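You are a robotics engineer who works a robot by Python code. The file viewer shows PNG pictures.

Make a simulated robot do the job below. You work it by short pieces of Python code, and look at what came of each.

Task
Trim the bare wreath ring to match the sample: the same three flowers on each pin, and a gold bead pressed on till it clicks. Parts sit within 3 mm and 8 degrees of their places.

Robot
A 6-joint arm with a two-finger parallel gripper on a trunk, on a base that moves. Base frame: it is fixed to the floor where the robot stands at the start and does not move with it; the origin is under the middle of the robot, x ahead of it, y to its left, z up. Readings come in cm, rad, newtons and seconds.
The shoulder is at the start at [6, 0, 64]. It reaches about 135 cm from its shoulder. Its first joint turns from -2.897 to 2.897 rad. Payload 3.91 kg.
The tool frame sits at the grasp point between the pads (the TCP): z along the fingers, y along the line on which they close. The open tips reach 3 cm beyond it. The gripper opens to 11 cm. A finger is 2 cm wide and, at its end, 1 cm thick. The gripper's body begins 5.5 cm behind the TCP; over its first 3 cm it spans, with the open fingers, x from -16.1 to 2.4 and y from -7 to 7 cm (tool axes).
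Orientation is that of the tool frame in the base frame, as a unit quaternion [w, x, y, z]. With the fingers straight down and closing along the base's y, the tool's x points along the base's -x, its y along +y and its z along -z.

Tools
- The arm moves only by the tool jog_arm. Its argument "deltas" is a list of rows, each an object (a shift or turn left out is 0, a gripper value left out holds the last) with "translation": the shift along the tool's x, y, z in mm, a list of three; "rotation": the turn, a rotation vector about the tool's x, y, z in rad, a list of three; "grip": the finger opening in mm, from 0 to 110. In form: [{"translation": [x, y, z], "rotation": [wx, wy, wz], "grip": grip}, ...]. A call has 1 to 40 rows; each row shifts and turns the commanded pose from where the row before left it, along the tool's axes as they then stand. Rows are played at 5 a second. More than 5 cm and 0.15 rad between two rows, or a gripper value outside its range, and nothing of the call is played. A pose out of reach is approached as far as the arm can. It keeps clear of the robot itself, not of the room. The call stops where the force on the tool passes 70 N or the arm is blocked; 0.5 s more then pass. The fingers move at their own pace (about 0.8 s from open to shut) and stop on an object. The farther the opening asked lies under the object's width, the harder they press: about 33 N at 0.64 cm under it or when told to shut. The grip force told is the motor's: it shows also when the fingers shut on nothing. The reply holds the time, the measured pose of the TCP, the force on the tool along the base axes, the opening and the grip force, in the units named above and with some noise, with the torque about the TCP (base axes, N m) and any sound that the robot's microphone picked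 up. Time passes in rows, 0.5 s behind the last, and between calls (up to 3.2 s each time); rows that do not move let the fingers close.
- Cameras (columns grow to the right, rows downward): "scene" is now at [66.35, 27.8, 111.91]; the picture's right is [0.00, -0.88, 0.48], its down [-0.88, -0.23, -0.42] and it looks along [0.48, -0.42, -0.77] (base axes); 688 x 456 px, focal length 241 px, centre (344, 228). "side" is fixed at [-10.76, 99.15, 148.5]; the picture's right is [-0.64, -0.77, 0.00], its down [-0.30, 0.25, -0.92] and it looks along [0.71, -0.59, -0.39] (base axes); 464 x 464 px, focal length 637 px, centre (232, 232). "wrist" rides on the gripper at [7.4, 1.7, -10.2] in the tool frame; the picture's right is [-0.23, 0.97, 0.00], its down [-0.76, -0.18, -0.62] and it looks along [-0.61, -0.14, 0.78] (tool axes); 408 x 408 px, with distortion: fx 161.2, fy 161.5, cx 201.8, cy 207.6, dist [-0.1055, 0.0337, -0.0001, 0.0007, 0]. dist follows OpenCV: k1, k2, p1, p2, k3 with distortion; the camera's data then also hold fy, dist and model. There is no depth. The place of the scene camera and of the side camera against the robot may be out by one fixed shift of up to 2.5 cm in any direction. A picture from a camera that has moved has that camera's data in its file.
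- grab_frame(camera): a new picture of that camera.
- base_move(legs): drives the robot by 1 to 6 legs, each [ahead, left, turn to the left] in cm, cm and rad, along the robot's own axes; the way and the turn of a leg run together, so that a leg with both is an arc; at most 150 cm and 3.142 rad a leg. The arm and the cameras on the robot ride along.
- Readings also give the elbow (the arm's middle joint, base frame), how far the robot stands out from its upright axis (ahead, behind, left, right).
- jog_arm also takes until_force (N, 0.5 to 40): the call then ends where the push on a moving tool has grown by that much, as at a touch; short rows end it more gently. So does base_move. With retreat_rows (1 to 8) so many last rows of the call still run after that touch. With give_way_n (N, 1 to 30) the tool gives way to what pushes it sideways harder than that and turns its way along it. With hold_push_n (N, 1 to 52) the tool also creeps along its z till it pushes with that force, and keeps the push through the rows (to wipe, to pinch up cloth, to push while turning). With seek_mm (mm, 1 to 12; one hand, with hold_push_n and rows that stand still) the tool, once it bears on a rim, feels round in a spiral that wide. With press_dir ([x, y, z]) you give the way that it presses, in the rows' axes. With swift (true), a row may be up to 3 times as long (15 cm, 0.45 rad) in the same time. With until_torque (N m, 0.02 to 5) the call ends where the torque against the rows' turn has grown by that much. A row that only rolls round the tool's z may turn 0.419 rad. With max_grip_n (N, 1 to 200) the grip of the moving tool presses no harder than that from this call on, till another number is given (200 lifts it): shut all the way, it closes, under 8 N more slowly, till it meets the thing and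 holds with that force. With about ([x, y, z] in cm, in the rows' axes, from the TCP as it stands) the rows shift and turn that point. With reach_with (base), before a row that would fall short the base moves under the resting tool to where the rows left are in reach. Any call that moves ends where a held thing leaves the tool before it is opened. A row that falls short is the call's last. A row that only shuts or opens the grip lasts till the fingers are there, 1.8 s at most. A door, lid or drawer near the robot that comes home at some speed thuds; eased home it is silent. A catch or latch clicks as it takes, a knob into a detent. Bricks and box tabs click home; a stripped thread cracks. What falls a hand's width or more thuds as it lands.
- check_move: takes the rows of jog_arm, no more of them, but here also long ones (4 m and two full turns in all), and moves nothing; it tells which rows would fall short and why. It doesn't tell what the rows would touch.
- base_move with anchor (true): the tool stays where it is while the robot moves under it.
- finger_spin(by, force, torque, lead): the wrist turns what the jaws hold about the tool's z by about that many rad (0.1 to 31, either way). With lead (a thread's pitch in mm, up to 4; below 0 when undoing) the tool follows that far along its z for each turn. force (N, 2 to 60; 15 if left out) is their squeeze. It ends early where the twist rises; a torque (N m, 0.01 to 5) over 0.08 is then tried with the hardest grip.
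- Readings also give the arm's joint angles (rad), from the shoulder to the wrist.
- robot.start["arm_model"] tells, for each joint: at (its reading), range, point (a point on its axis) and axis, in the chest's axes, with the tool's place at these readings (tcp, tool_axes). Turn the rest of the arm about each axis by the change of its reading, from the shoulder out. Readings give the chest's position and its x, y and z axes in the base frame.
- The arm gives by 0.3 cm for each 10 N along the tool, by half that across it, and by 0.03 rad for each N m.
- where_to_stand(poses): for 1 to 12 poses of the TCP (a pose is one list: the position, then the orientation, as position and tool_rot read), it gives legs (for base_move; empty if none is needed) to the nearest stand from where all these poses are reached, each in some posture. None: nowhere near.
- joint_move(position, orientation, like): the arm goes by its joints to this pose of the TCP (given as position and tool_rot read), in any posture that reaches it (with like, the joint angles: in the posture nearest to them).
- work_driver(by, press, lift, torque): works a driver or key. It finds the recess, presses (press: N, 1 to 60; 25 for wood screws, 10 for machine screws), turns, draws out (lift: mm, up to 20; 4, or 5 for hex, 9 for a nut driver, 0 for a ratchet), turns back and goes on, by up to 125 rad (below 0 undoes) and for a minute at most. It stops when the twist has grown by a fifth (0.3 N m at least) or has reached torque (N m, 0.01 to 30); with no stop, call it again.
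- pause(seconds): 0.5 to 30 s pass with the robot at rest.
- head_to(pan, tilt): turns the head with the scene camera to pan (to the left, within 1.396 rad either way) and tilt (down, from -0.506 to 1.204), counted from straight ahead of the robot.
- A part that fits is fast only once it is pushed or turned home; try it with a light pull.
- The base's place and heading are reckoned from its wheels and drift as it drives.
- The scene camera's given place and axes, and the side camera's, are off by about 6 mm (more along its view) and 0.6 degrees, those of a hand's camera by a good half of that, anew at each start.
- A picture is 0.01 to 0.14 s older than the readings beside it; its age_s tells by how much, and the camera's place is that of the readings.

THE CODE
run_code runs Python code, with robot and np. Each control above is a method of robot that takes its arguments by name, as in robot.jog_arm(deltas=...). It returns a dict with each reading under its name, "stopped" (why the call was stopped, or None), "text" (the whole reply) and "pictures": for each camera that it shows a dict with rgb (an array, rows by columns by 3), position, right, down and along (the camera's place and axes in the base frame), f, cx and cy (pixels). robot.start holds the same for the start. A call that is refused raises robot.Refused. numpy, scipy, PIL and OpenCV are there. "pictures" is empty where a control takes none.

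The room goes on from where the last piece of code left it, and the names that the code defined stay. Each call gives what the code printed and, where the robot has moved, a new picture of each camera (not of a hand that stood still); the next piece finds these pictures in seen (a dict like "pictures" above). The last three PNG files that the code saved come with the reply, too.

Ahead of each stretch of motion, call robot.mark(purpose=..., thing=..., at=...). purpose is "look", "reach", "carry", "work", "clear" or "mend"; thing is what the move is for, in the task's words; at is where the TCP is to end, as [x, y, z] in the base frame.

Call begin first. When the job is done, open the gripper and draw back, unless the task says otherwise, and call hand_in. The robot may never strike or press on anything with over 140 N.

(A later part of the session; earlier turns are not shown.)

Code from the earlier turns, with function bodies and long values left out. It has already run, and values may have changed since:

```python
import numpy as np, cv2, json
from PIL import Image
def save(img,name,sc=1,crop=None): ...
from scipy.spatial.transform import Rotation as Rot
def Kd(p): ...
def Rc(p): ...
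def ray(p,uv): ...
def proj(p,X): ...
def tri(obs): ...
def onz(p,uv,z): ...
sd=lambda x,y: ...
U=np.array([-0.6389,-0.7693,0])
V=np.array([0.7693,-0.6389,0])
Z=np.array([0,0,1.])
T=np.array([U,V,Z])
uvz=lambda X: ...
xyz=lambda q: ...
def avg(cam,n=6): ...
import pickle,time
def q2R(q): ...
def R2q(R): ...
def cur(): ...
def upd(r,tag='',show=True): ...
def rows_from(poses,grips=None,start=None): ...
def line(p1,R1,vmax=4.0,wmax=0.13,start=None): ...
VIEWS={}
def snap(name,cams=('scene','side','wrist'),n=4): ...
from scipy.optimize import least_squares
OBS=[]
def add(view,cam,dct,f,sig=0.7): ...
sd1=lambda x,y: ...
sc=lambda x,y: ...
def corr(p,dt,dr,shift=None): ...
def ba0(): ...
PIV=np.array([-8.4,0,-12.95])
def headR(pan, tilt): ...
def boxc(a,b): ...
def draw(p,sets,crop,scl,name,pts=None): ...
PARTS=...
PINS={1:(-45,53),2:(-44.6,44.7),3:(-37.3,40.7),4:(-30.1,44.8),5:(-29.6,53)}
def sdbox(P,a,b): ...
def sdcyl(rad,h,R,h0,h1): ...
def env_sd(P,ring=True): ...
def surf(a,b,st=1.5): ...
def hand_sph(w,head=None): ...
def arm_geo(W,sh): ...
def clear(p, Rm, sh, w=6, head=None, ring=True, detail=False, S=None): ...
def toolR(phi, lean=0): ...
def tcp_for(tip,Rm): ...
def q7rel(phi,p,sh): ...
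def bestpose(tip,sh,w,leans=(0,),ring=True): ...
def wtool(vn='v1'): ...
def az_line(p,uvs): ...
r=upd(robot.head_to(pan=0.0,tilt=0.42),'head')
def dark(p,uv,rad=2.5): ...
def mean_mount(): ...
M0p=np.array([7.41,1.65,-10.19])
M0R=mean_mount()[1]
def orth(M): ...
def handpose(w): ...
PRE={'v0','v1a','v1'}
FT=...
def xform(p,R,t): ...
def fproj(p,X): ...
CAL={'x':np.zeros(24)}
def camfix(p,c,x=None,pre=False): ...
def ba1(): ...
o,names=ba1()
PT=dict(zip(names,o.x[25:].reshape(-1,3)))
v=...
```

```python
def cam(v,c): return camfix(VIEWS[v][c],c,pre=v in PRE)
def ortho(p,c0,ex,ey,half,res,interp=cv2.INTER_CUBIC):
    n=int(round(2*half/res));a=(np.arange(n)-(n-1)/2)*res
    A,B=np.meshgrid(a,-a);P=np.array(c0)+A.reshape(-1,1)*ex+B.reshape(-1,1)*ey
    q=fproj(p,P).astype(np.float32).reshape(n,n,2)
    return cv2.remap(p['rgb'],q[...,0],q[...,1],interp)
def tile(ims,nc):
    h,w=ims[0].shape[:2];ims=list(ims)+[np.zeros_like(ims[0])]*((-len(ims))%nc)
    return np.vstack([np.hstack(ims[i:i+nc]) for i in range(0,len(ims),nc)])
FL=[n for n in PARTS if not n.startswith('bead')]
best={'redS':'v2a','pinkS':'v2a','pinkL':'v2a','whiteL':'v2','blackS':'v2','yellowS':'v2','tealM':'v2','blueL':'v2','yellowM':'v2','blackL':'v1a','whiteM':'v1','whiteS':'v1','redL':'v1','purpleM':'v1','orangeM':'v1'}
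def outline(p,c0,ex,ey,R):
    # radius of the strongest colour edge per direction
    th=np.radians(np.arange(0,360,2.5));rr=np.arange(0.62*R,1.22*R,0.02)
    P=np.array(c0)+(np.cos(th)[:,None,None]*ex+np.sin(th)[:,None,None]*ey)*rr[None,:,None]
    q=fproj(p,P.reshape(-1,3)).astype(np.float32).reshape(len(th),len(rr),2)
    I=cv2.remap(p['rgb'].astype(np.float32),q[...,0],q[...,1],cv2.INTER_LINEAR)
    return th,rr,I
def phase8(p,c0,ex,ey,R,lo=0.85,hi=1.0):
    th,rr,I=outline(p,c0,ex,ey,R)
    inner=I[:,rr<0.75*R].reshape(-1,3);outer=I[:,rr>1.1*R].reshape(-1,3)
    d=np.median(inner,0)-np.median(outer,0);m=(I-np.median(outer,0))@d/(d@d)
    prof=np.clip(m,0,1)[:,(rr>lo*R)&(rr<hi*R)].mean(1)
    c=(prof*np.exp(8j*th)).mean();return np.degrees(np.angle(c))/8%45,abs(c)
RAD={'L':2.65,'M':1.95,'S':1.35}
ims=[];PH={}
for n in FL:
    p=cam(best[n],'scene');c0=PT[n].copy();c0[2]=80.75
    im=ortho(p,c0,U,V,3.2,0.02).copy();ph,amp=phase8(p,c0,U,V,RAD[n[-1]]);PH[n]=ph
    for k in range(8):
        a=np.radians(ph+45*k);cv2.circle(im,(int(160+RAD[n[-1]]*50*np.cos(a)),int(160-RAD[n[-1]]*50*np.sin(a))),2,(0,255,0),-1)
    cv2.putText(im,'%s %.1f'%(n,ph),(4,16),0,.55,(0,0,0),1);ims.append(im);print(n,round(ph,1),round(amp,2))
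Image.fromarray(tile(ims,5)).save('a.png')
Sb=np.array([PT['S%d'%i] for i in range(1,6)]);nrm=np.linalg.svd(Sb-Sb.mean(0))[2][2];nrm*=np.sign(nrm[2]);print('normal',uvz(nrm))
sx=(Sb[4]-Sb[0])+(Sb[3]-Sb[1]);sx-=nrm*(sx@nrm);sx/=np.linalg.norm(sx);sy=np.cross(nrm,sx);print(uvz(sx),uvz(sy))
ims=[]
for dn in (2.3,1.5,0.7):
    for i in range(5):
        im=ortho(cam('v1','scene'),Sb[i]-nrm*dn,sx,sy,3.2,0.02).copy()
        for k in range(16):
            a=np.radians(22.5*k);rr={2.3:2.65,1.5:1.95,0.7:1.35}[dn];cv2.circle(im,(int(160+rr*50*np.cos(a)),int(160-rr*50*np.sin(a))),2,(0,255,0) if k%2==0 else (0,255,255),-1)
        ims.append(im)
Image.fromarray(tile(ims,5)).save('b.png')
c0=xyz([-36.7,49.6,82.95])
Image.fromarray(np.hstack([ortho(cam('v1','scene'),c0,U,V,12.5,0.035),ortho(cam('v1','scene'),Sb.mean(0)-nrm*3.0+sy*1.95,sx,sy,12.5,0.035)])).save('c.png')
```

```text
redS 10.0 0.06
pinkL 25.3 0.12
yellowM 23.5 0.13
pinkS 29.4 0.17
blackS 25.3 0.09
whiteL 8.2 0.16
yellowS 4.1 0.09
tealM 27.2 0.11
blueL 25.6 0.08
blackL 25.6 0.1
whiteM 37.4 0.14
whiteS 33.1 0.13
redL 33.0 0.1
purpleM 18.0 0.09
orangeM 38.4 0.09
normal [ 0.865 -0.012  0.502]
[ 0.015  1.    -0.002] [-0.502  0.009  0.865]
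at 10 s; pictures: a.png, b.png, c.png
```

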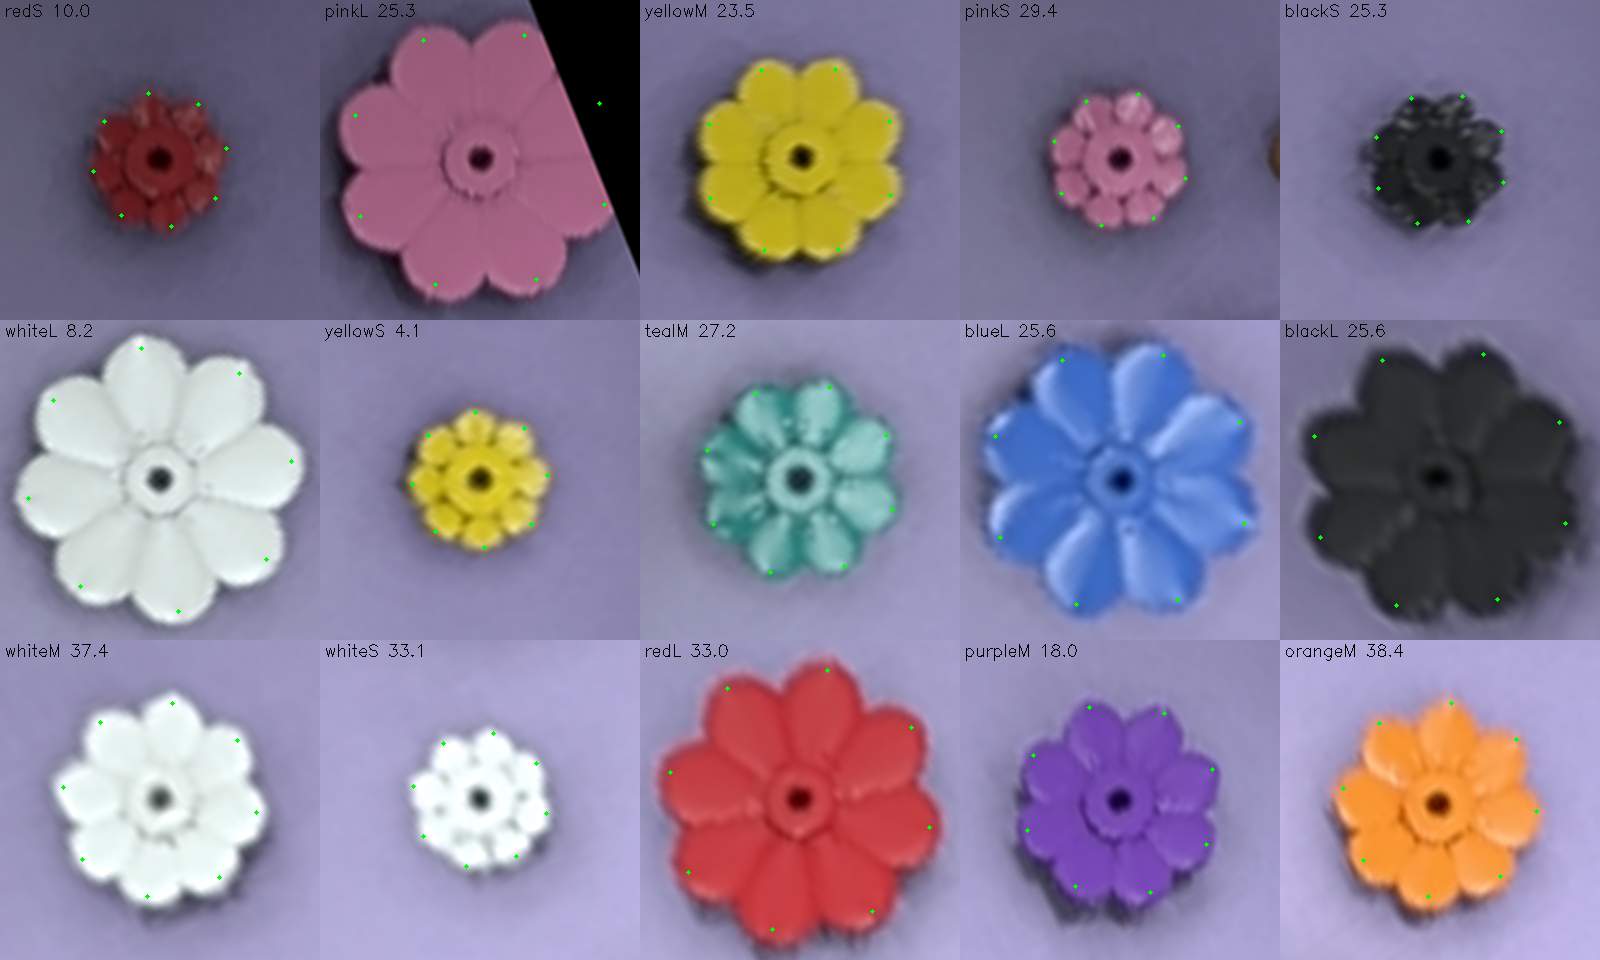

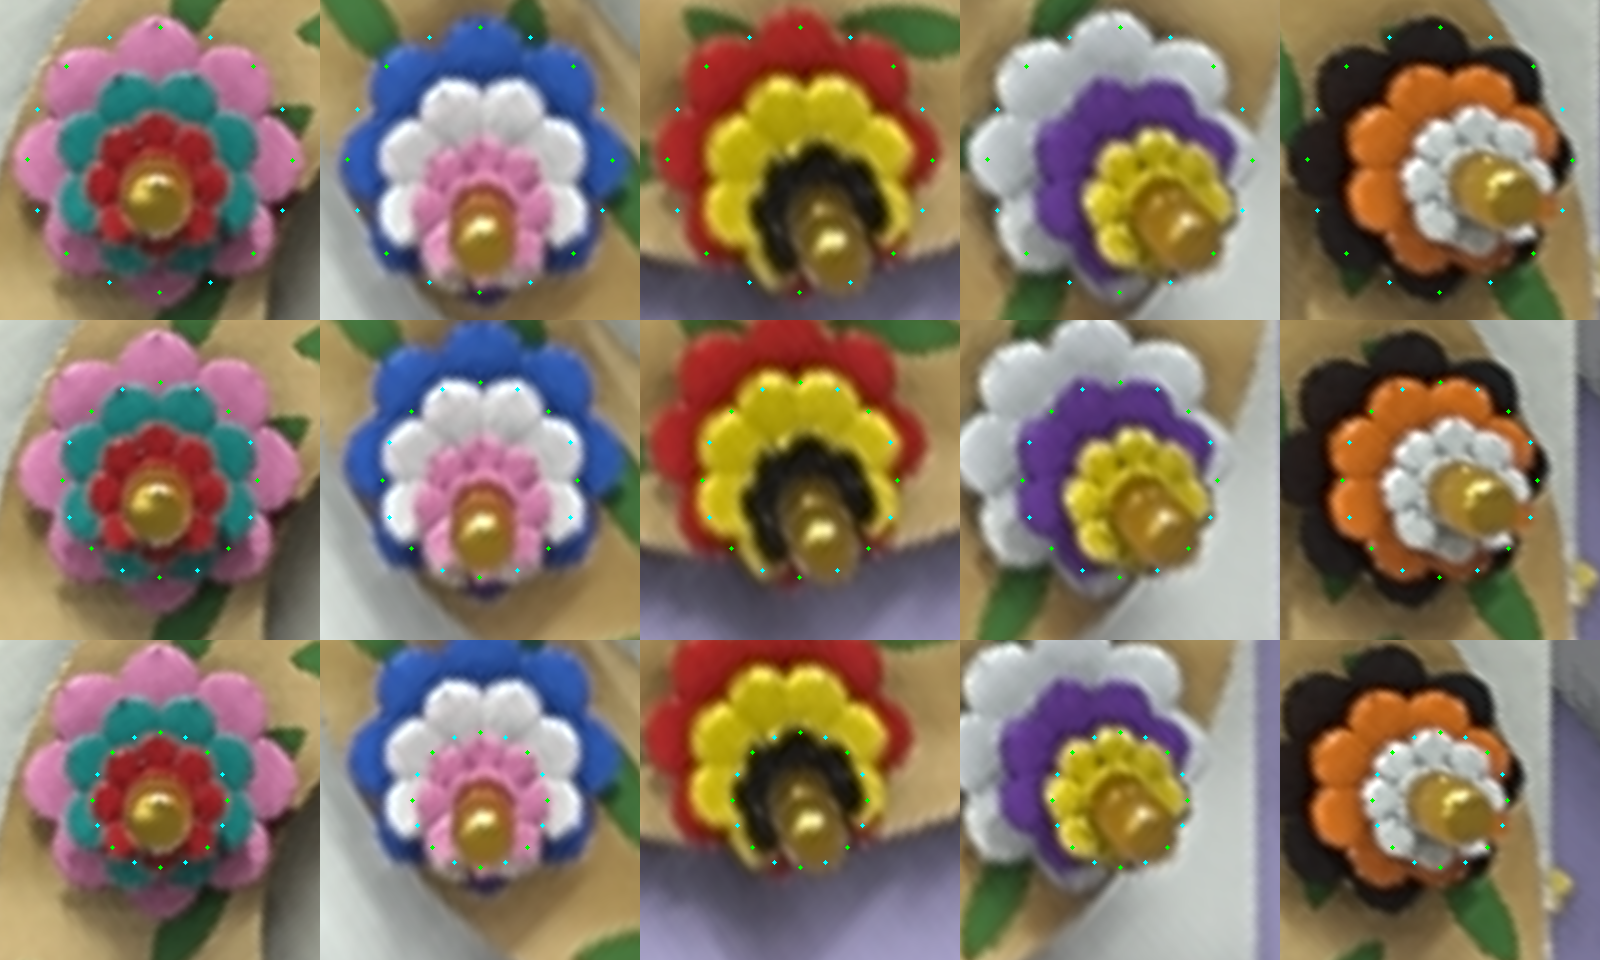

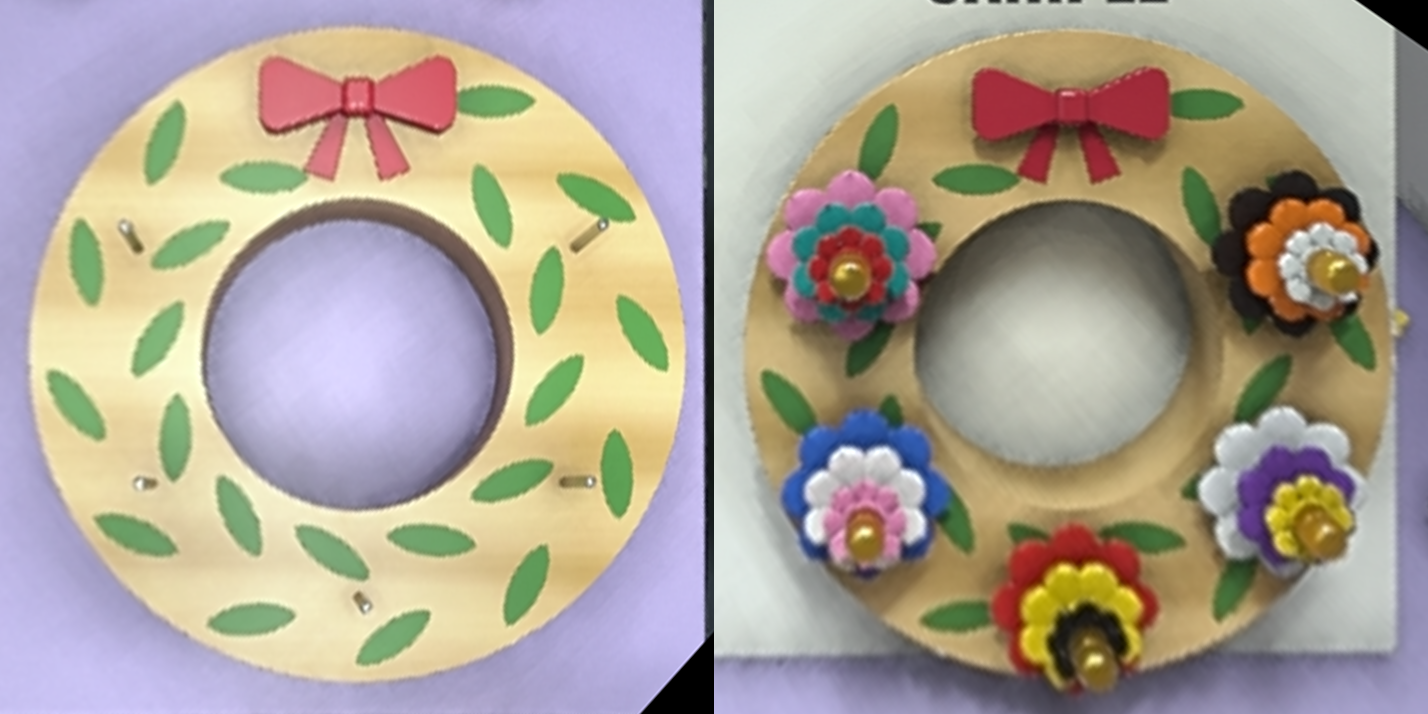

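```python
for n in PARTS: PARTS[n]=tuple(uvz(PT[n])[:2])
for i in PINS: PINS[i]=tuple(uvz(PT['p%d'%i])[:2])
RAD={'L':2.9,'M':2.15,'S':1.45}
rad=lambda n: 0.6 if n.startswith('bead') else RAD[n[-1]]
SH=uvz([51.45,37.05,64.0]);print(SH)
ZT=79.97
SFL=[(17.0,44.5),(8.8,44.85),(4.7,52.1),(8.7,59.35),(16.9,59.85)]
def env_sd(P,ring=True):
    u,v,z=P.T
    a=(u+55.3)*-0.5+(z-80.3)*0.866; n=(u+55.3)*0.866+(z-80.3)*0.5
    Q=np.c_[a,v,n];D={}
    D['board']=sdbox(Q,[0,38.7,-0.6],[29.3,66.1,0.1])
    back=-(u+72.1)*0.966+(z-80.3)*0.259
    D['wedge']=np.max([back,n,43.8-v,v-61.0,z-100,80-z],0)
    D['sring']=sdcyl(np.hypot(a-13.2,v-52.2),n,11.6,0,3.6)
    D['sflow']=np.min([np.minimum(sdcyl(np.hypot(a-aa,v-vv),n,2.9,3,4.8),sdcyl(np.hypot(a-aa,v-vv),n,1.4,3,6.9)) for aa,vv in SFL],0)
    D['wall']=81.6-v; D['lwall']=u+121
    ai=(v-61.7)*0.5+(z-80.3)*0.866; ni=-(v-61.7)*0.866+(z-80.3)*0.5
    D['instr']=sdbox(np.c_[u,ai,ni],[-21.4,0,-15],[40,30.3,0.1])
    if ring:
        D['ring']=np.min([sdcyl(np.hypot(u+36.7,v-49.6),z,11.6,80,83.7)]+[sdcyl(np.hypot(u-pu,v-pv),z,1.4,80,86.8) for pu,pv in PINS.values()],0)
    return D
HEAD=(0.0,0.42)
_HS={}
def hand_pts(w):
    k=round(w,1)
    if k not in _HS:
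        H=headR(*HEAD);S=[]
        def ad(P,r,n): S.append((np.atleast_2d(np.array(P,float)),r,n))
        ad(surf([-2.4,-5.8,-11],[2.4,5.8,-5.5],2.0),0,'body')
        ad(np.vstack([surf([-1,w/2,-5.5],[1,w/2+1.5,0],2),surf([-1,-w/2-1.5,-5.5],[1,-w/2,0],2),surf([-1,w/2,1.5],[1,w/2+1,3],2),surf([-1,-w/2-1,1.5],[1,-w/2,3],2)]),0,'fing')
        ad(PIV+surf([2.2,-3.8,-0.5],[8.8,3.8,3.9],2.0)@H.T,0,'head')
        ad([PIV,PIV+[0,1.5,0],PIV+[0,-1.5,0],PIV+[2.5,0,0]],1.5,'neck')
        ad([[8.1,1.85,-11.0]],2.2,'wcam');ad([[5.5,1.3,-12.5]],1.3,'wcam')
        ad([[0,0,-12],[0,0,-14],[0,0,-16]],4.1,'flange')
        _HS[k]=(np.vstack([a for a,_,_ in S]),np.concatenate([[r]*len(a) for a,r,_ in S]),np.concatenate([[n]*len(a) for a,_,n in S]))
    return _HS[k]
FD=np.arange(6,55,2.);FR=np.interp(FD,[6,22,35,55],[4.7,5.0,6.2,6.5])
def robot_pts(p,Rm,w):
    P,r,nn=hand_pts(w);W=p-20.5*Rm[:,2];g=arm_geo(W,SH)
    if g is None: return None
    E,f,e=g;ax=np.cross(f,Rm[:,2]);ax/=np.linalg.norm(ax)
    return np.vstack([p+P@Rm.T,W+np.outer([-1,0,1],ax),W+np.outer(FD,f)]),np.r_[r,[4.6]*3,FR],np.r_[nn,['wrist']*3,['fore']*len(FD)]
def clear(p,Rm,w=6):
    g=robot_pts(p,Rm,w)
    if g is None: return (-99,'reach')
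    P,r,nn=g;D=env_sd(P);D['table']=P[:,2]-80;best=(99,'')
    for k,dv in D.items():
        dd=dv-r
        if k in('table','ring'): dd=np.where(nn=='fing',99,dd+1.0)
        i=dd.argmin()
        if dd[i]<best[0]: best=(round(float(dd[i]),1),nn[i]+'-'+k)
    return best
LEFT=set(PARTS)
def fing_gap(n,phi,w):
    c=np.array(PARTS[n]);y=np.array([np.cos(phi),np.sin(phi)]);x=np.array([-y[1],y[0]]);g=9
    for m in LEFT-{n}:
        d=np.array(PARTS[m])-c;a=max(abs(d@x)-1.1,0);b=max(abs(d@y)-(w/2+1),0);g=min(g,np.hypot(a,b)-rad(m))
    return round(g,1)
TARGET={1:('pinkL','tealM','redS'),2:('blueL','whiteM','pinkS'),3:('redL','yellowM','blackS'),4:('whiteL','purpleM','yellowS'),5:('blackL','orangeM','whiteS')}
for n in PARTS:
    w=2*rad(n)+1.0;phs=[(PH[n]+22.5)%45+45*k for k in range(-4,4)] if n in PH else list(range(-180,180,15))
    line_=[]
    for ln in (0,8,15,22,28):
        o=[]
        for sg in ((1,-1) if ln else (1,)):
            for ph in phs:
                Rm=toolR(np.radians(ph),np.radians(sg*ln));p=tcp_for([*PARTS[n],80.35],Rm)
                if abs(q7rel(np.radians(ph),p,SH))>2.7 or fing_gap(n,np.radians(ph),w)<0.5: continue
                c=clear(p,Rm,w);o.append((c[0],round(ph),sg*ln,c[1]))
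        o.sort(reverse=True);line_.append(o[:3])
        if o[0][0]>=2.5: break
    print(n);[print('    ',l) for l in line_]
```

```text
[-61.374  15.909  64.   ]
redS
     [(2.3, 122, 0, 'body-wall'), (2.3, 77, 0, 'body-wall'), (2.3, -103, 0, 'body-wall')]
     [(2.9, 122, 8, 'body-wall'), (2.5, 77, -8, 'body-wall'), (2.5, -103, 8, 'body-wall')]
pinkL
     [(2.3, 93, 0, 'body-wall'), (2.3, -87, 0, 'body-wall'), (1.3, 138, 0, 'wcam-wall')]
     [(2.8, 138, 8, 'wcam-wall'), (2.4, 93, 8, 'body-wall'), (2.4, -87, -8, 'body-wall')]
yellowM
     [(-3.0, 136, 0, 'fore-board'), (-3.0, 91, 0, 'fore-board'), (-3.0, 46, 0, 'fore-board')]
     [(-1.2, 91, 8, 'fore-board'), (-1.2, -89, -8, 'fore-board'), (-1.9, 136, 8, 'fore-board')]
     [(0.7, 91, 15, 'fore-board'), (0.7, -89, -15, 'fore-board'), (-0.5, 91, -15, 'fore-board')]
     [(2.1, 91, 22, 'fore-board'), (2.1, -89, -22, 'fore-board'), (1.1, 91, -22, 'fore-board')]
     [(2.4, 91, 28, 'body-wall'), (2.4, -89, -28, 'body-wall'), (1.8, 91, -28, 'body-board')]
pinkS
     [(6.8, 142, 0, 'fore-board'), (6.8, 97, 0, 'fore-board'), (6.8, -83, 0, 'fore-board')]
bead1
     [(5.2, 120, 0, 'fore-board'), (5.2, 105, 0, 'fore-board'), (5.2, 90, 0, 'fore-board')]
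blackS
     [(0.9, 138, 0, 'fore-board'), (0.9, 48, 0, 'fore-board'), (0.9, 3, 0, 'fore-board')]
     [(2.5, 48, 8, 'fore-board'), (2.0, 138, 8, 'fore-board'), (2.0, -42, -8, 'fore-board')]
whiteL
     [(5.2, 166, 0, 'fore-board'), (5.2, 121, 0, 'fore-board'), (5.2, 76, 0, 'fore-board')]
yellowS
     [(1.0, 162, 0, 'fore-board'), (1.0, 72, 0, 'fore-board'), (1.0, 27, 0, 'fore-board')]
     [(2.7, 72, 8, 'fore-board'), (2.4, 117, 8, 'wcam-wedge'), (2.0, 27, 8, 'fore-board')]
bead2
     [(5.9, 165, 0, 'fore-board'), (5.9, 150, 0, 'fore-board'), (5.9, 135, 0, 'fore-board')]
tealM
     [(3.2, 140, 0, 'fore-board'), (3.2, 95, 0, 'fore-board'), (3.2, 50, 0, 'fore-board')]
bead3
     [(-1.0, 165, 0, 'fore-board'), (-1.0, 150, 0, 'fore-board'), (-1.0, 135, 0, 'fore-board')]
     [(0.8, 75, 8, 'fore-board'), (0.7, 60, 8, 'fore-board'), (0.6, 90, 8, 'wcam-wedge')]
     [(2.0, 90, 15, 'fore-board'), (2.0, 75, 15, 'fore-board'), (1.9, 60, 15, 'fore-board')]
     [(3.1, 75, 22, 'fore-board'), (3.0, 90, 22, 'fore-board'), (2.9, 105, 22, 'fore-board')]
blueL
     [(1.3, 138, 0, 'fore-board'), (1.3, 93, 0, 'fore-board'), (1.3, 48, 0, 'fore-board')]
     [(3.4, 138, 8, 'fore-board'), (3.2, 93, 8, 'fore-board'), (2.6, -87, -8, 'head-wedge')]
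blackL
     [(1.1, 93, 0, 'body-board'), (1.1, -87, 0, 'body-board'), (-0.5, -132, 0, 'wcam-wall')]
     [(1.1, 93, -8, 'body-board'), (1.1, -87, 8, 'body-board'), (0.9, 93, 8, 'body-board')]
     [(1.4, 93, -15, 'body-board'), (1.4, -87, 15, 'body-board'), (-0.1, 48, -15, 'body-board')]
     [(2.0, 93, -22, 'body-board'), (2.0, -87, 22, 'body-board'), (-0.3, 48, -22, 'body-board')]
     [(2.2, 93, -28, 'fing-board'), (2.2, -87, 28, 'fing-board'), (-0.1, 48, -28, 'body-board')]
bead4
     [(1.6, 90, 0, 'body-wall'), (1.6, -90, 0, 'body-wall'), (1.2, 105, 0, 'body-wall')]
     [(1.6, 90, 8, 'body-wall'), (1.6, 90, -8, 'body-wall'), (1.6, -90, 8, 'body-wall')]
     [(1.8, 75, -15, 'body-wall'), (1.8, -75, -15, 'body-wall'), (1.8, -105, 15, 'body-wall')]
     [(2.3, -135, 22, 'wcam-wall'), (2.3, -150, 22, 'wcam-wall'), (2.1, 75, -22, 'body-wall')]
     [(3.0, -135, 28, 'head-table'), (2.4, -150, 28, 'body-sflow'), (2.3, 75, -28, 'body-wall')]
bead5
     [(2.4, -75, 0, 'wcam-board'), (2.3, 75, 0, 'body-sring'), (2.3, -105, 0, 'body-sring')]
     [(2.8, -75, 8, 'fing-board'), (2.8, -90, 8, 'fing-board'), (2.5, 75, -8, 'head-board')]
whiteM
     [(3.6, -75, 0, 'head-wall'), (2.3, -120, 0, 'wcam-wall'), (1.3, 105, 0, 'head-sring')]
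whiteS
     [(1.4, 11, 0, 'body-sflow'), (1.4, -169, 0, 'body-sflow'), (1.3, 56, 0, 'body-sflow')]
     [(3.4, -79, 8, 'wcam-sring'), (2.0, 11, 8, 'body-sflow'), (2.0, -169, -8, 'body-sflow')]
redL
     [(4.1, 100, 0, 'body-wall'), (4.1, -80, 0, 'body-wall'), (1.9, -125, 0, 'wcam-wall')]
purpleM
     [(-1.6, 86, 0, 'wcam-instr'), (-1.6, -139, 0, 'wcam-wall'), (-2.4, -49, 0, 'head-instr')]
     [(0.4, 86, 8, 'wcam-instr'), (-1.0, -49, -8, 'head-instr'), (-1.0, -94, -8, 'head-instr')]
     [(1.7, 86, 15, 'body-wall'), (0.8, -94, -15, 'head-instr'), (0.2, -4, -15, 'head-wall')]
     [(2.1, -4, -22, 'head-wall'), (1.6, 86, 22, 'body-wall'), (1.6, -94, -22, 'body-wall')]
     [(2.9, -4, -28, 'body-instr'), (2.2, -49, -28, 'head-wall'), (1.5, 86, 28, 'body-wall')]
orangeM
     [(4.5, 61, 0, 'body-instr'), (3.3, 16, 0, 'body-instr'), (3.3, -164, 0, 'body-instr')]
at 10 s; pictures: none, as the robot has not moved
```

```python
from scipy.optimize import minimize
from math import comb
Tn=Rot.from_matrix(T).as_matrix()
def hand():
    p=robot.grab_frame(camera='wrist')['pictures']['wrist']; return handpose(p)
def state(hp=None):
    p,R=hp or hand();Rm=Tn@R.as_matrix();tip=Tn@p+3*Rm[:,2];y=Rm[:,1]
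    phi=np.arctan2(-y[1],-y[0]);R0=toolR(phi);rv=Rot.from_matrix(R0.T@Rm).as_rotvec()
    return tip,phi,rv[1],rv[0]
def tobase(tip,phi,lean,roll=0):
    Rm=toolR(phi,lean)@Rot.from_rotvec([roll,0,0]).as_matrix();return Tn.T@tcp_for(tip,Rm),Rot.from_matrix(Tn.T@Rm)
def sstep(t): t=np.clip(t,0,1);return t*t*(3-2*t)
def bez(Cp,t):
    n=len(Cp)-1;return sum(comb(n,i)*np.outer(t**i*(1-t)**(n-i),Cp[i]) for i in range(n+1))
def clear_path(tip,phi,lean,w,held=0,free=True):
    Rm=toolR(phi,lean);g=robot_pts(tcp_for(tip,Rm),Rm,w)
    if g is None: return -20.,'reach'
    P,r,nn=g
    if held:
        a=np.arange(8)*np.pi/4;P=np.vstack([P,tip+np.c_[held*np.cos(a),held*np.sin(a),0*a]]);r=np.r_[r,[0.2]*8];nn=np.r_[nn,['fing']*8]
    D=env_sd(P);D['table']=P[:,2]-80-(1.0 if free else 0);best=(99,'')
    for k,dv in D.items():
        dd=dv-r
        if k in('table','ring'): dd=np.where(nn=='fing',dd*2+1 if free else 99,dd+1.0)
        i=dd.argmin()
        if dd[i]<best[0]: best=(float(dd[i]),nn[i]+'-'+k)
    return best
def plan(A,B,w,held=0,up0=2.0,up1=2.0,need=3.5,d0=None,d1=None,wA=None,verbose=True):
    # A,B=(tip,phi,lean); straight bits up0/up1 along d0/d1, a Bezier between them
    a,pa,la=A[:3];b,pb,lb=B[:3];a=np.array(a,float);b=np.array(b,float)
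    d0=Z if d0 is None else d0;d1=Z if d1 is None else d1;wA=w if wA is None else wA
    al=lambda p:np.arctan2(-(p[0]-SH[0]),p[1]-SH[1])
    pa=al(a)+q7rel(pa,a,SH);pb=al(b)+q7rel(pb,b,SH)
    a1=a+d0*up0;b1=b+d1*up1;dist=np.linalg.norm(a1-b1)
    over=(a[0]+69)*(b[0]+69)<0 and max(a[2],b[2])<104
    def curve(x,n):
        h0=abs(x[0])+1 if up0>0 else 0.0
        Cp=np.array([a1,a1+(d0*h0 if up0>0 else (x[2:5]-a1)/2),x[2:5],x[5:8],b1+d1*(abs(x[1])+1),b1])
        Pd=bez(Cp,np.linspace(0,1,200));sd_=np.r_[0,np.cumsum(np.linalg.norm(np.diff(Pd,axis=0),axis=1))];L=sd_[-1]
        s_=np.linspace(0,1,n);P=np.c_[[np.interp(s_*L,sd_,Pd[:,i]) for i in range(3)]].T
        def ramp(t0,t1):
            t0=float(np.clip(t0,0,.6));t1=float(np.clip(t1,t0+.35,1));return sstep((s_-t0)/(t1-t0))
        return P,pa+(pb-pa)*ramp(x[8],x[9]),la+(lb-la)*ramp(x[10],x[11]),s_*L,L,Pd
    ca=clear_path(a1,pa,la,wA,held)[0];cb=clear_path(b1,pb,lb,w,held)[0]
    def cost(x,det=False):
        P,ph,ln,s_,L,Pd=curve(x,26);pen=0;out=[]
        for i in range(1,25):
            req=min(need,ca-.1+s_[i]*0.12,cb-.1+(L-s_[i])*0.12);c=clear_path(P[i],ph[i],ln[i],wA+(w-wA)*min(1,s_[i]/8),held);pen+=max(0,req-c[0])**2;out.append((round(c[0]-req,1),round(c[0],1),c[1],i))
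        if det: return L,sorted(out)[:2]
        Dv=np.diff(P,axis=0);Dv/=np.linalg.norm(Dv,axis=1)[:,None];Dv=np.vstack([d0 if up0>0 else Dv[0],Dv,-d1]);bend=(np.diff(Dv,axis=0)**2).sum()*25
        return L+25*pen+0.5*bend+4*((np.diff(ph)**2).sum()+(np.diff(ln)**2).sum()*3)*25/4
    m1=a1+(b1-a1)*0.3;m2=a1+(b1-a1)*0.7
    if over: m1[2]=m2[2]=122;x0=np.r_[20,12,m1,m2,.05,.95,.05,.95]
    else:
        if up0>0: m1[2]+=dist*.2;m2[2]+=dist*.2
        x0=np.r_[dist*.15,dist*.15,m1,m2,.02,.95,.02,.95]
    scl=np.r_[[4]*8,[.1]*4]
    o=minimize(lambda y:cost(x0+y*scl),np.zeros(12),method='L-BFGS-B',options={'maxiter':25,'eps':1e-2,'maxfun':600})
    x=x0+o.x*scl;P,ph,ln,s_,L,_=curve(x,160)
    if verbose: print('plan: L %.0f'%L,'ends %.1f %.1f'%(ca,cb),cost(x,True)[1],'top %.1f'%P[:,2].max())
    Q=np.c_[P,ph,ln]
    if up0>0: Q=np.vstack([np.c_[np.linspace(a,a1,12)[:-1],[pa]*11,[la]*11],Q])
    if up1>0: Q=np.vstack([Q,np.c_[np.linspace(b1,b,12)[1:],[pb]*11,[lb]*11]])
    return Q
def timeit(Q,vmax=4.4,wmax=0.135,acc=0.3,v0=0.0,v1=0.0):
    # rows: speed in units of the row limit, eased in and out
    tc=np.array([tcp_for(q[:3],toolR(q[3],q[4])) for q in Q])
    ds=np.maximum(np.linalg.norm(np.diff(tc,axis=0),axis=1)/vmax,np.hypot(np.diff(Q[:,3]),np.diff(Q[:,4]))/wmax);S=np.r_[0,np.cumsum(ds)]
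    g=np.linspace(0,S[-1],600);gm=(g[1:]+g[:-1])/2
    v=np.minimum(1,np.minimum(np.sqrt(v0**2+2*acc*gm),np.sqrt(v1**2+2*acc*0.7*(S[-1]-gm))));t=np.r_[0,np.cumsum(np.diff(g)/v)]
    n=max(1,int(np.ceil(t[-1])));s_=np.interp(np.linspace(0,t[-1],n+1)[1:],t,g)
    return np.c_[[np.interp(s_,S,Q[:,i]) for i in range(5)]].T
def mkrows(Qr,grips=None,hp=None):
    hp=hp or hand();roll=state(hp)[3];n=len(Qr)
    return rows_from([tobase(q[:3],q[3],q[4],roll*(1-(i+1)/n)) for i,q in enumerate(Qr)],grips,hp)
def showstate(tag=''):
    t,ph,ln,ro=state();print(tag,'tip',t,'phi %.2f lean %.2f roll %.2f'%tuple(np.degrees([ph,ln,ro])))
showstate()
for ph in (30.7,75.7):
    print(ph,clear_path(np.array([*PARTS['whiteL'],80.3]),np.radians(ph),0,6.8,free=False),fing_gap('whiteL',np.radians(ph),6.8))
t0=time.time()
B=(np.array([*PARTS['whiteL'],83.0]),np.radians(30.7),0)
Q=plan(state(),B,6.8,up0=0,up1=3,wA=11);Qr=timeit(Q);print(time.time()-t0);print(Qr)
```

```text
tip [-85.833  45.942 109.961] phi 40.58 lean 0.10 roll 0.15
30.7 (5.182797238248293, 'fore-board') 2.6
75.7 (5.182797238248293, 'fore-board') 1.8
plan: L 28 ends 10.8 7.8 [(4.9, 8.4, 'fore-board', 24), (5.4, 8.9, 'fore-board', 23)] top 110.0
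38.959956884384155
[[-85.859  46.403 109.341   0.708   0.002]
 [-85.931  47.642 107.672   0.703   0.002]
 [-86.048  49.661 104.949   0.687   0.002]
 [-86.197  52.236 101.455   0.654   0.001]
 [-86.344  54.792  97.892   0.614   0.001]
 [-86.482  57.209  94.234   0.576   0.   ]
 [-86.588  59.152  90.541   0.549   0.   ]
 [-86.638  60.181  87.402   0.537   0.   ]
 [-86.646  60.376  85.029   0.536   0.   ]
 [-86.646  60.376  83.558   0.536   0.   ]
 [-86.646  60.376  83.      0.536   0.   ]]
at 10 s; pictures: none, as the robot has not moved
```

```python
def mark(purpose,thing,q): robot.mark(purpose=purpose,thing=thing,at=[round(float(t),2) for t in tobase(q[:3],q[3],q[4])[0]])
def go(Qr,grips=None,tag='',**kw):
    rows=mkrows(Qr,grips);r=upd(robot.jog_arm(deltas=rows,**kw),tag)
    t,ph,ln,ro=state();print('   tip',t,'err',t-Qr[-1,:3],'ang err',np.degrees([(ph-Qr[-1,3]+np.pi)%(2*np.pi)-np.pi,ln-Qr[-1,4],ro]));return r
print(robot.check_move(deltas=mkrows(Qr))['text'])
mark('reach','large white flower',np.r_[Qr[-1,:2],80.3,Qr[-1,3:]])
go(Qr,[68]*len(Qr),'reach')
v=snap('wL0',('scene','wrist'))
print((v['scene']['position']-v['wrist']['position'])@Rc(v['wrist']))
def marks(p,X,crop,scl,name=None): return draw(p,[],crop,scl,name,X)
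X=np.array([PT[n] for n in PARTS])
marks(cam('wL0','scene'),X,(0,0,688,456),2.2,'a.png');marks(cam('wL0','wrist'),X,(50,20,350,280),5,'b.png');
```

```text
every row is in reach
reach t 13.4 uvz [-86.634  60.381  85.94 ] F [0.3, 0.4, 0.6] w 6.85 gf 0.0 stop None
    {"joints allow a turn about the tool's z of": [2.967, -2.967]}
   tip [-86.731  60.317  83.029] err [-0.085 -0.059  0.029] ang err [-0.071  0.151 -0.038]
[ 1.371  4.66  15.603]
at 13 s; pictures: scene, wrist, side, a.png, b.png
```

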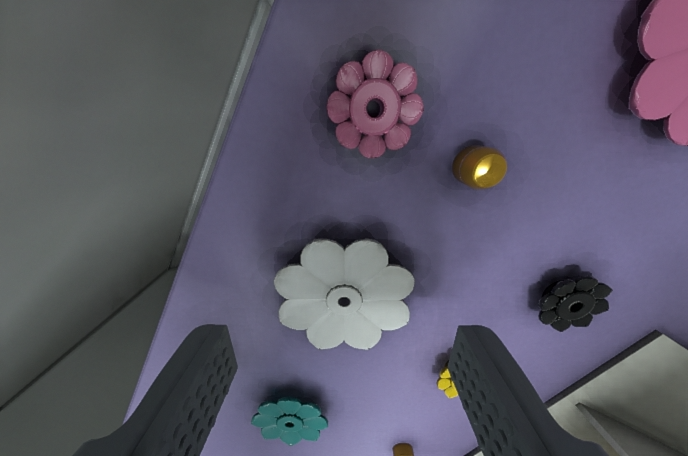

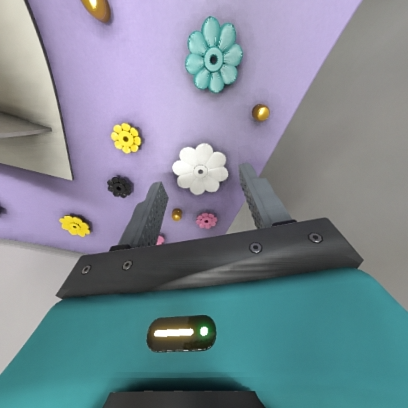

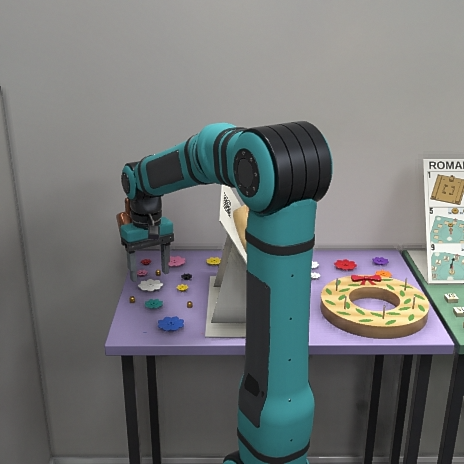

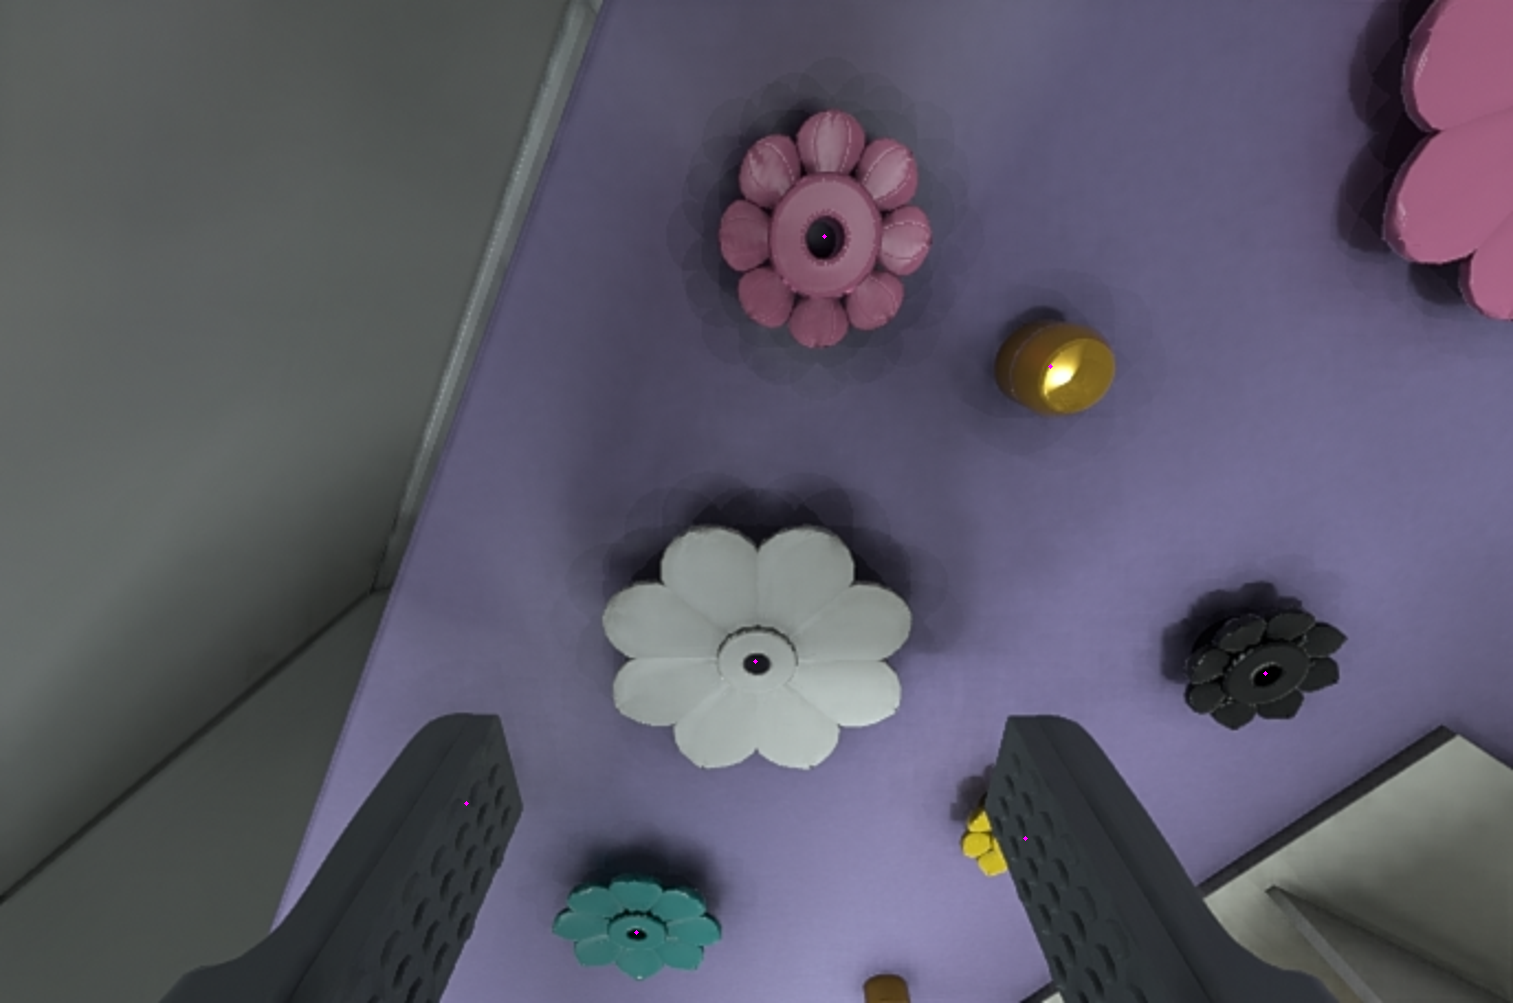

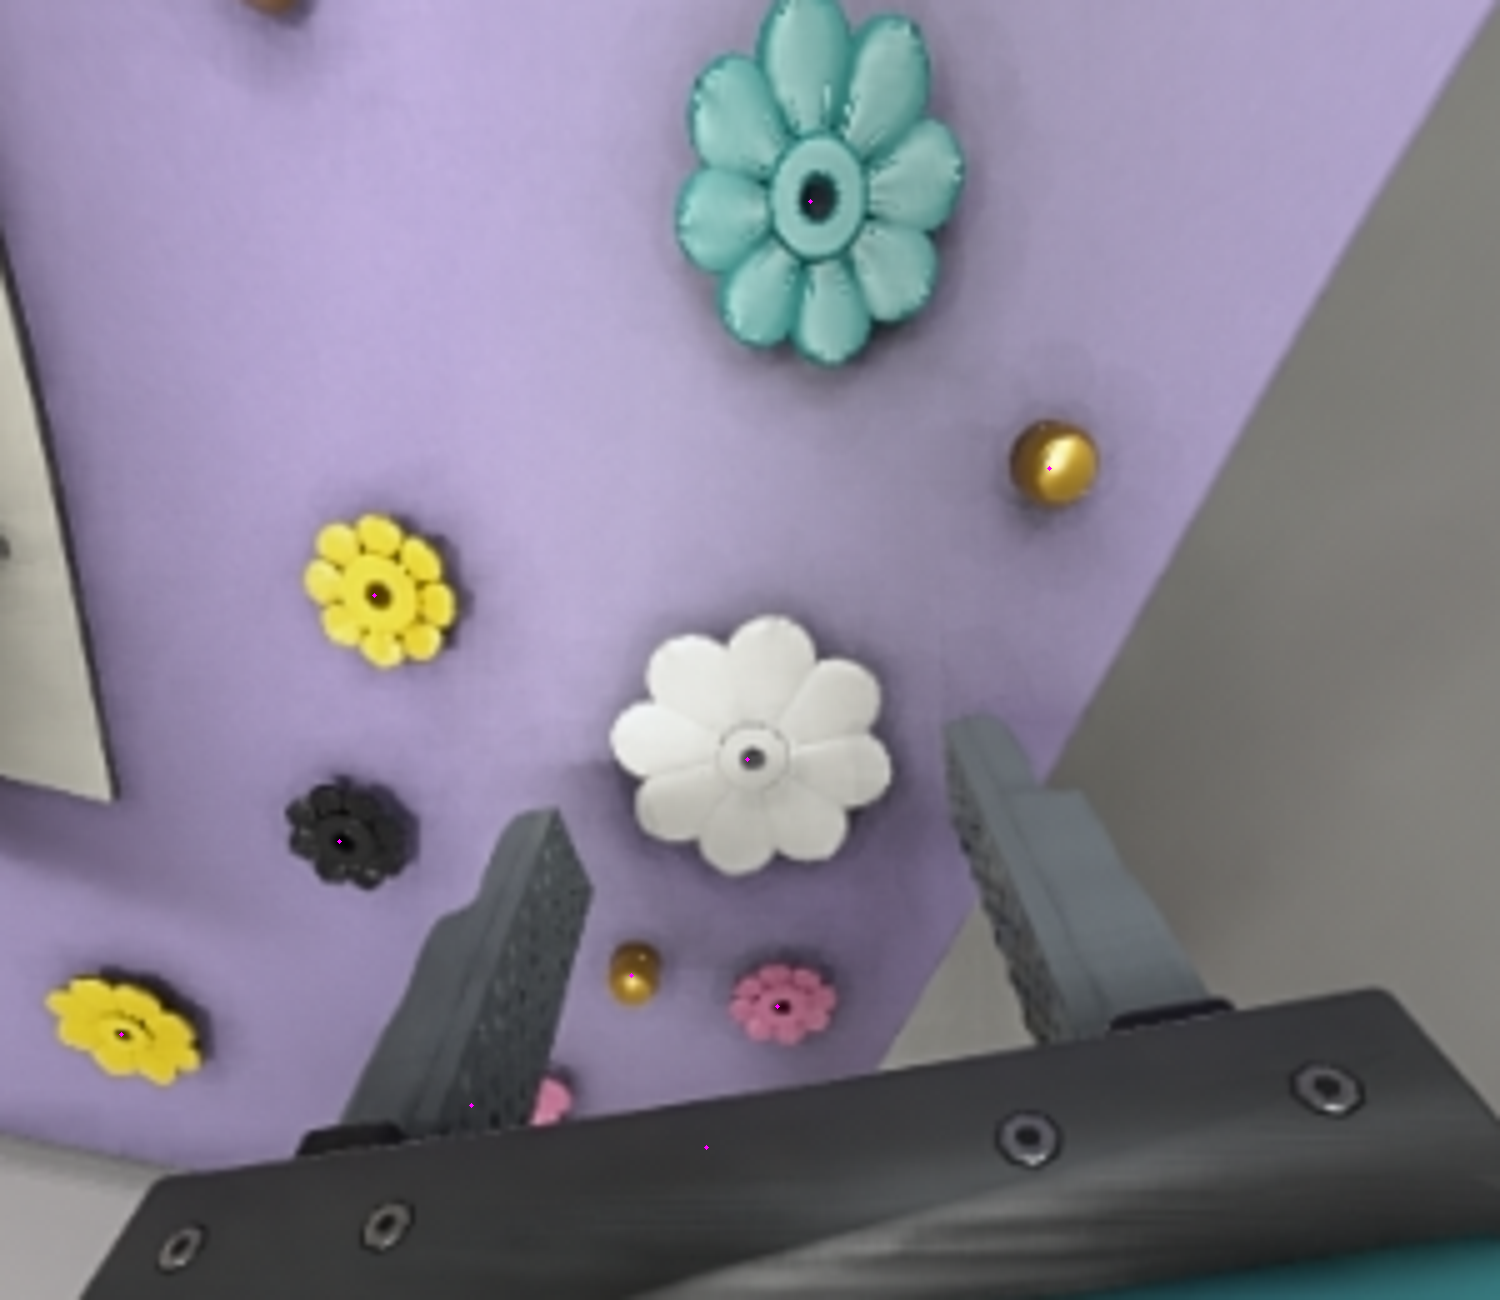

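```python
def hole(p,X,r_cm=0.42):
    uv=fproj(p,X)[0];d=np.linalg.norm(np.array(X)-p['position']);z=(np.array(X)-p['position'])@np.array(p['along'])
    return dark(p,uv,max(2.5,r_cm*p['f']/z*1.1))
for c,ns in (('scene',['pinkS','whiteL','blackS','tealM']),('wrist',['tealM','yellowS','whiteL','pinkS','yellowM','blackS'])):
    for n in ns:
        p=cam('wL0',c);uv=hole(p,PT[n]);print(c,n,uv-fproj(p,PT[n])[0]);OBS.append(('wL0',c,n,uv,0.6 if n=='blackS' else 0.3))
wr=lambda x,y:(50+x/5-.5,20+y/5-.5)
add('wL0','scene',{'sBL':(1455,736),'w2':(1268,890),'bead1':(1053,368)},sc,1.0)
add('wL0','wrist',{'sBL':(112,799),'bead1':(634,973),'bead2':(1054,464)},wr,0.6)
FT+=[('wL0','scene',[-1,3.425,3],sc(499,714)),('wL0','scene',[1,3.425,3],sc(523,808)),('wL0','scene',[-1,-3.425,3],sc(1008,716)),('wL0','scene',[1,-3.425,3],sc(989,810)),
     ('wL0','wrist',[1,-3.425,3],wr(555,807)),('wL0','wrist',[-1,-3.425,3],wr(595,887)),('wL0','wrist',[1,3.425,3],wr(945,722))]
o,names=ba1(); CAL['x']=o.x[:24]
print(o.x[:24].reshape(-1,3),o.x[24],np.sqrt(np.mean(o.fun**2)))
PT=dict(zip(names,o.x[25:].reshape(-1,3)))
for n in ['whiteL','tealM','pinkS','blackS','dotb','doto','tFL','sBL','p1','p4']: print(n,uvz(PT[n]))
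print(o.fun[-24-15-2*len(FT):-24-15].reshape(-1,2).T)
for v_,c,n,uv,sg in OBS:
    if v_=='wL0': print(c,n,fproj(cam(v_,c),PT[n])[0]-uv)
ims=[]
for z in (80.5,80.75,81.0):
    c0=PT['whiteL'].copy();c0[2]=z
    a=ortho(cam('wL0','scene'),c0,U,V,3.3,0.015).astype(float).mean(2);b=ortho(cam('wL0','wrist'),c0,U,V,3.3,0.015).astype(float).mean(2)
    a=(a-a.min())/np.ptp(a)*255;b=(b-b.min())/np.ptp(b)*255
    ims.append(np.dstack([a,b,b]).astype(np.uint8))
Image.fromarray(np.hstack(ims)).save('a.png')
for vn in('v2','wL0'): print(np.round(Rot.from_matrix(Rc(VIEWS[vn]['wrist']).T@Rc(VIEWS[vn]['scene'])).as_rotvec(),4).tolist())
```

```text
scene pinkS [0.89  1.554]
scene whiteL [1.025 1.332]
scene blackS [1.409 1.635]
scene tealM [ 0.575 -0.561]
wrist tealM [ 1.652 -0.547]
wrist yellowS [0.982 0.035]
wrist whiteL [1.171 0.118]
wrist pinkS [1.168 0.245]
wrist yellowM [ 1.086 -0.489]
wrist blackS [0.865 0.339]
[[ 0.547 -0.3    0.018]
 [ 0.003 -0.001 -0.002]
 [ 0.07  -0.121  0.356]
 [-0.011  0.007  0.002]
 [ 1.053 -1.159 -1.18 ]
 [ 0.002  0.006  0.001]
 [ 0.449  0.42   1.692]
 [-0.677 -0.787  0.001]] 80.80025247963172 0.7232230950792528
whiteL [-86.653  60.347  80.837]
tealM [-84.902  51.534  80.756]
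pinkS [-89.416  66.768  80.848]
blackS [-78.47   64.901  80.862]
dotb [-85.617  40.879  79.952]
doto [-73.829  40.464  80.025]
tFL [-92.953  36.113  79.853]
sBL [-72.917  65.758  80.286]
p1 [-44.386  53.379  85.895]
p4 [-29.493  45.267  85.98 ]
[[ 0.703  1.601  1.132 -0.678  1.21   1.884 -0.868 -1.022 -0.576 -1.124  0.74  -0.545 -0.025  0.08   0.686 -2.151 -3.753  1.434  0.882 -1.581]
 [-0.484  0.731 -0.338  0.922 -0.477 -0.059 -0.3    0.83  -0.138 -0.378 -0.205 -0.251 -0.421  0.146  1.755 -0.277  1.377 -0.621  1.12   0.332]]
scene pinkS [-0.102 -0.073]
scene whiteL [-0.245 -0.077]
scene blackS [-0.172 -0.062]
scene tealM [0.063 0.115]
wrist tealM [-0.096  0.053]
wrist yellowS [-0.012 -0.145]
wrist whiteL [-0.148 -0.106]
wrist pinkS [-0.278 -0.146]
wrist yellowM [-0.433  0.48 ]
wrist blackS [-0.16  -0.179]
scene sBL [ 0.178 -0.148]
scene w2 [ 0.695 -0.27 ]
scene bead1 [-0.232 -0.092]
wrist sBL [0.067 0.326]
wrist bead1 [-0.005  0.262]
wrist bead2 [0.098 0.288]
[0.0474, -1.5128, 2.4898]
[0.044, -1.5126, 2.4917]
at 13 s; pictures: a.png
```

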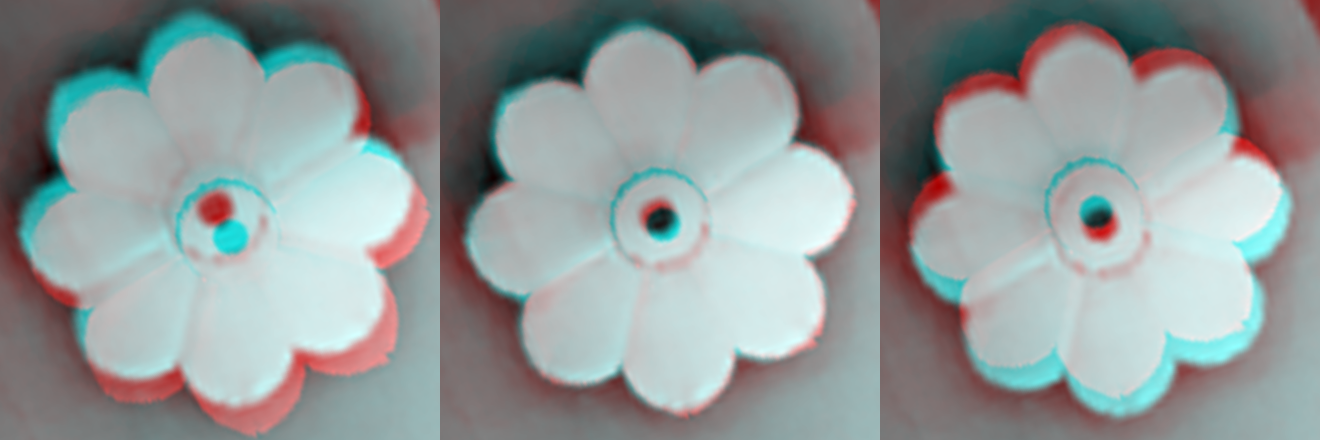

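```python
def straight(A,B,vmax=1.0,acc=0.35,n=None):
    a=np.r_[A[0],A[1],A[2]];b=np.r_[B[0],B[1],B[2]];b[3]=a[3]+(b[3]-a[3]+np.pi)%(2*np.pi)-np.pi
    n=n or max(2,int(np.ceil(1.5*np.linalg.norm(b[:3]-a[:3])/vmax)));t=np.arange(1,n+1)/n
    Q=a+np.outer(sstep(t),b-a)
    # sideways corrections and turns are done in the first part of the way
    e=sstep(np.clip(t*1.7,0,1))
    for i in (0,1,3,4): Q[:,i]=a[i]+(b[i]-a[i])*e
    return Q
c=uvz(PT['whiteL']);c0=PT['whiteL'].copy();c0[2]=80.77
ph=phase8(cam('wL0','scene'),c0,U,V,2.9)[0];ph2=phase8(cam('wL0','wrist'),c0,U,V,2.9)[0];print(ph,ph2)
Qr=straight(state(),(np.array([c[0],c[1],80.3]),np.radians((ph+ph2)/2+22.5),0))
Qr=np.vstack([Qr,Qr[-1],Qr[-1]])
r=go(Qr,[None]*(len(Qr)-1)+[0],'grasp',max_grip_n=12)
v=snap('wL1',('scene','wrist'))
save(v['scene']['rgb'],'a.png',4,(170,200,520,456));save(v['wrist']['rgb'],'b.png',8,(130,130,280,250))
```

```text
8.19572532978832 8.334143832705069
grasp t 16.5 uvz [-86.633  60.473  83.23 ] F [-0.2, -0.1, 0.2] w 5.33 gf 9.5 stop None
    {"joints allow a turn about the tool's z of": [2.967, -2.967]}
   tip [-86.669  60.379  80.283] err [-0.016  0.033 -0.017] ang err [ 0.23   0.112 -0.076]
at 16 s; pictures: scene, wrist, side, a.png, b.png
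```

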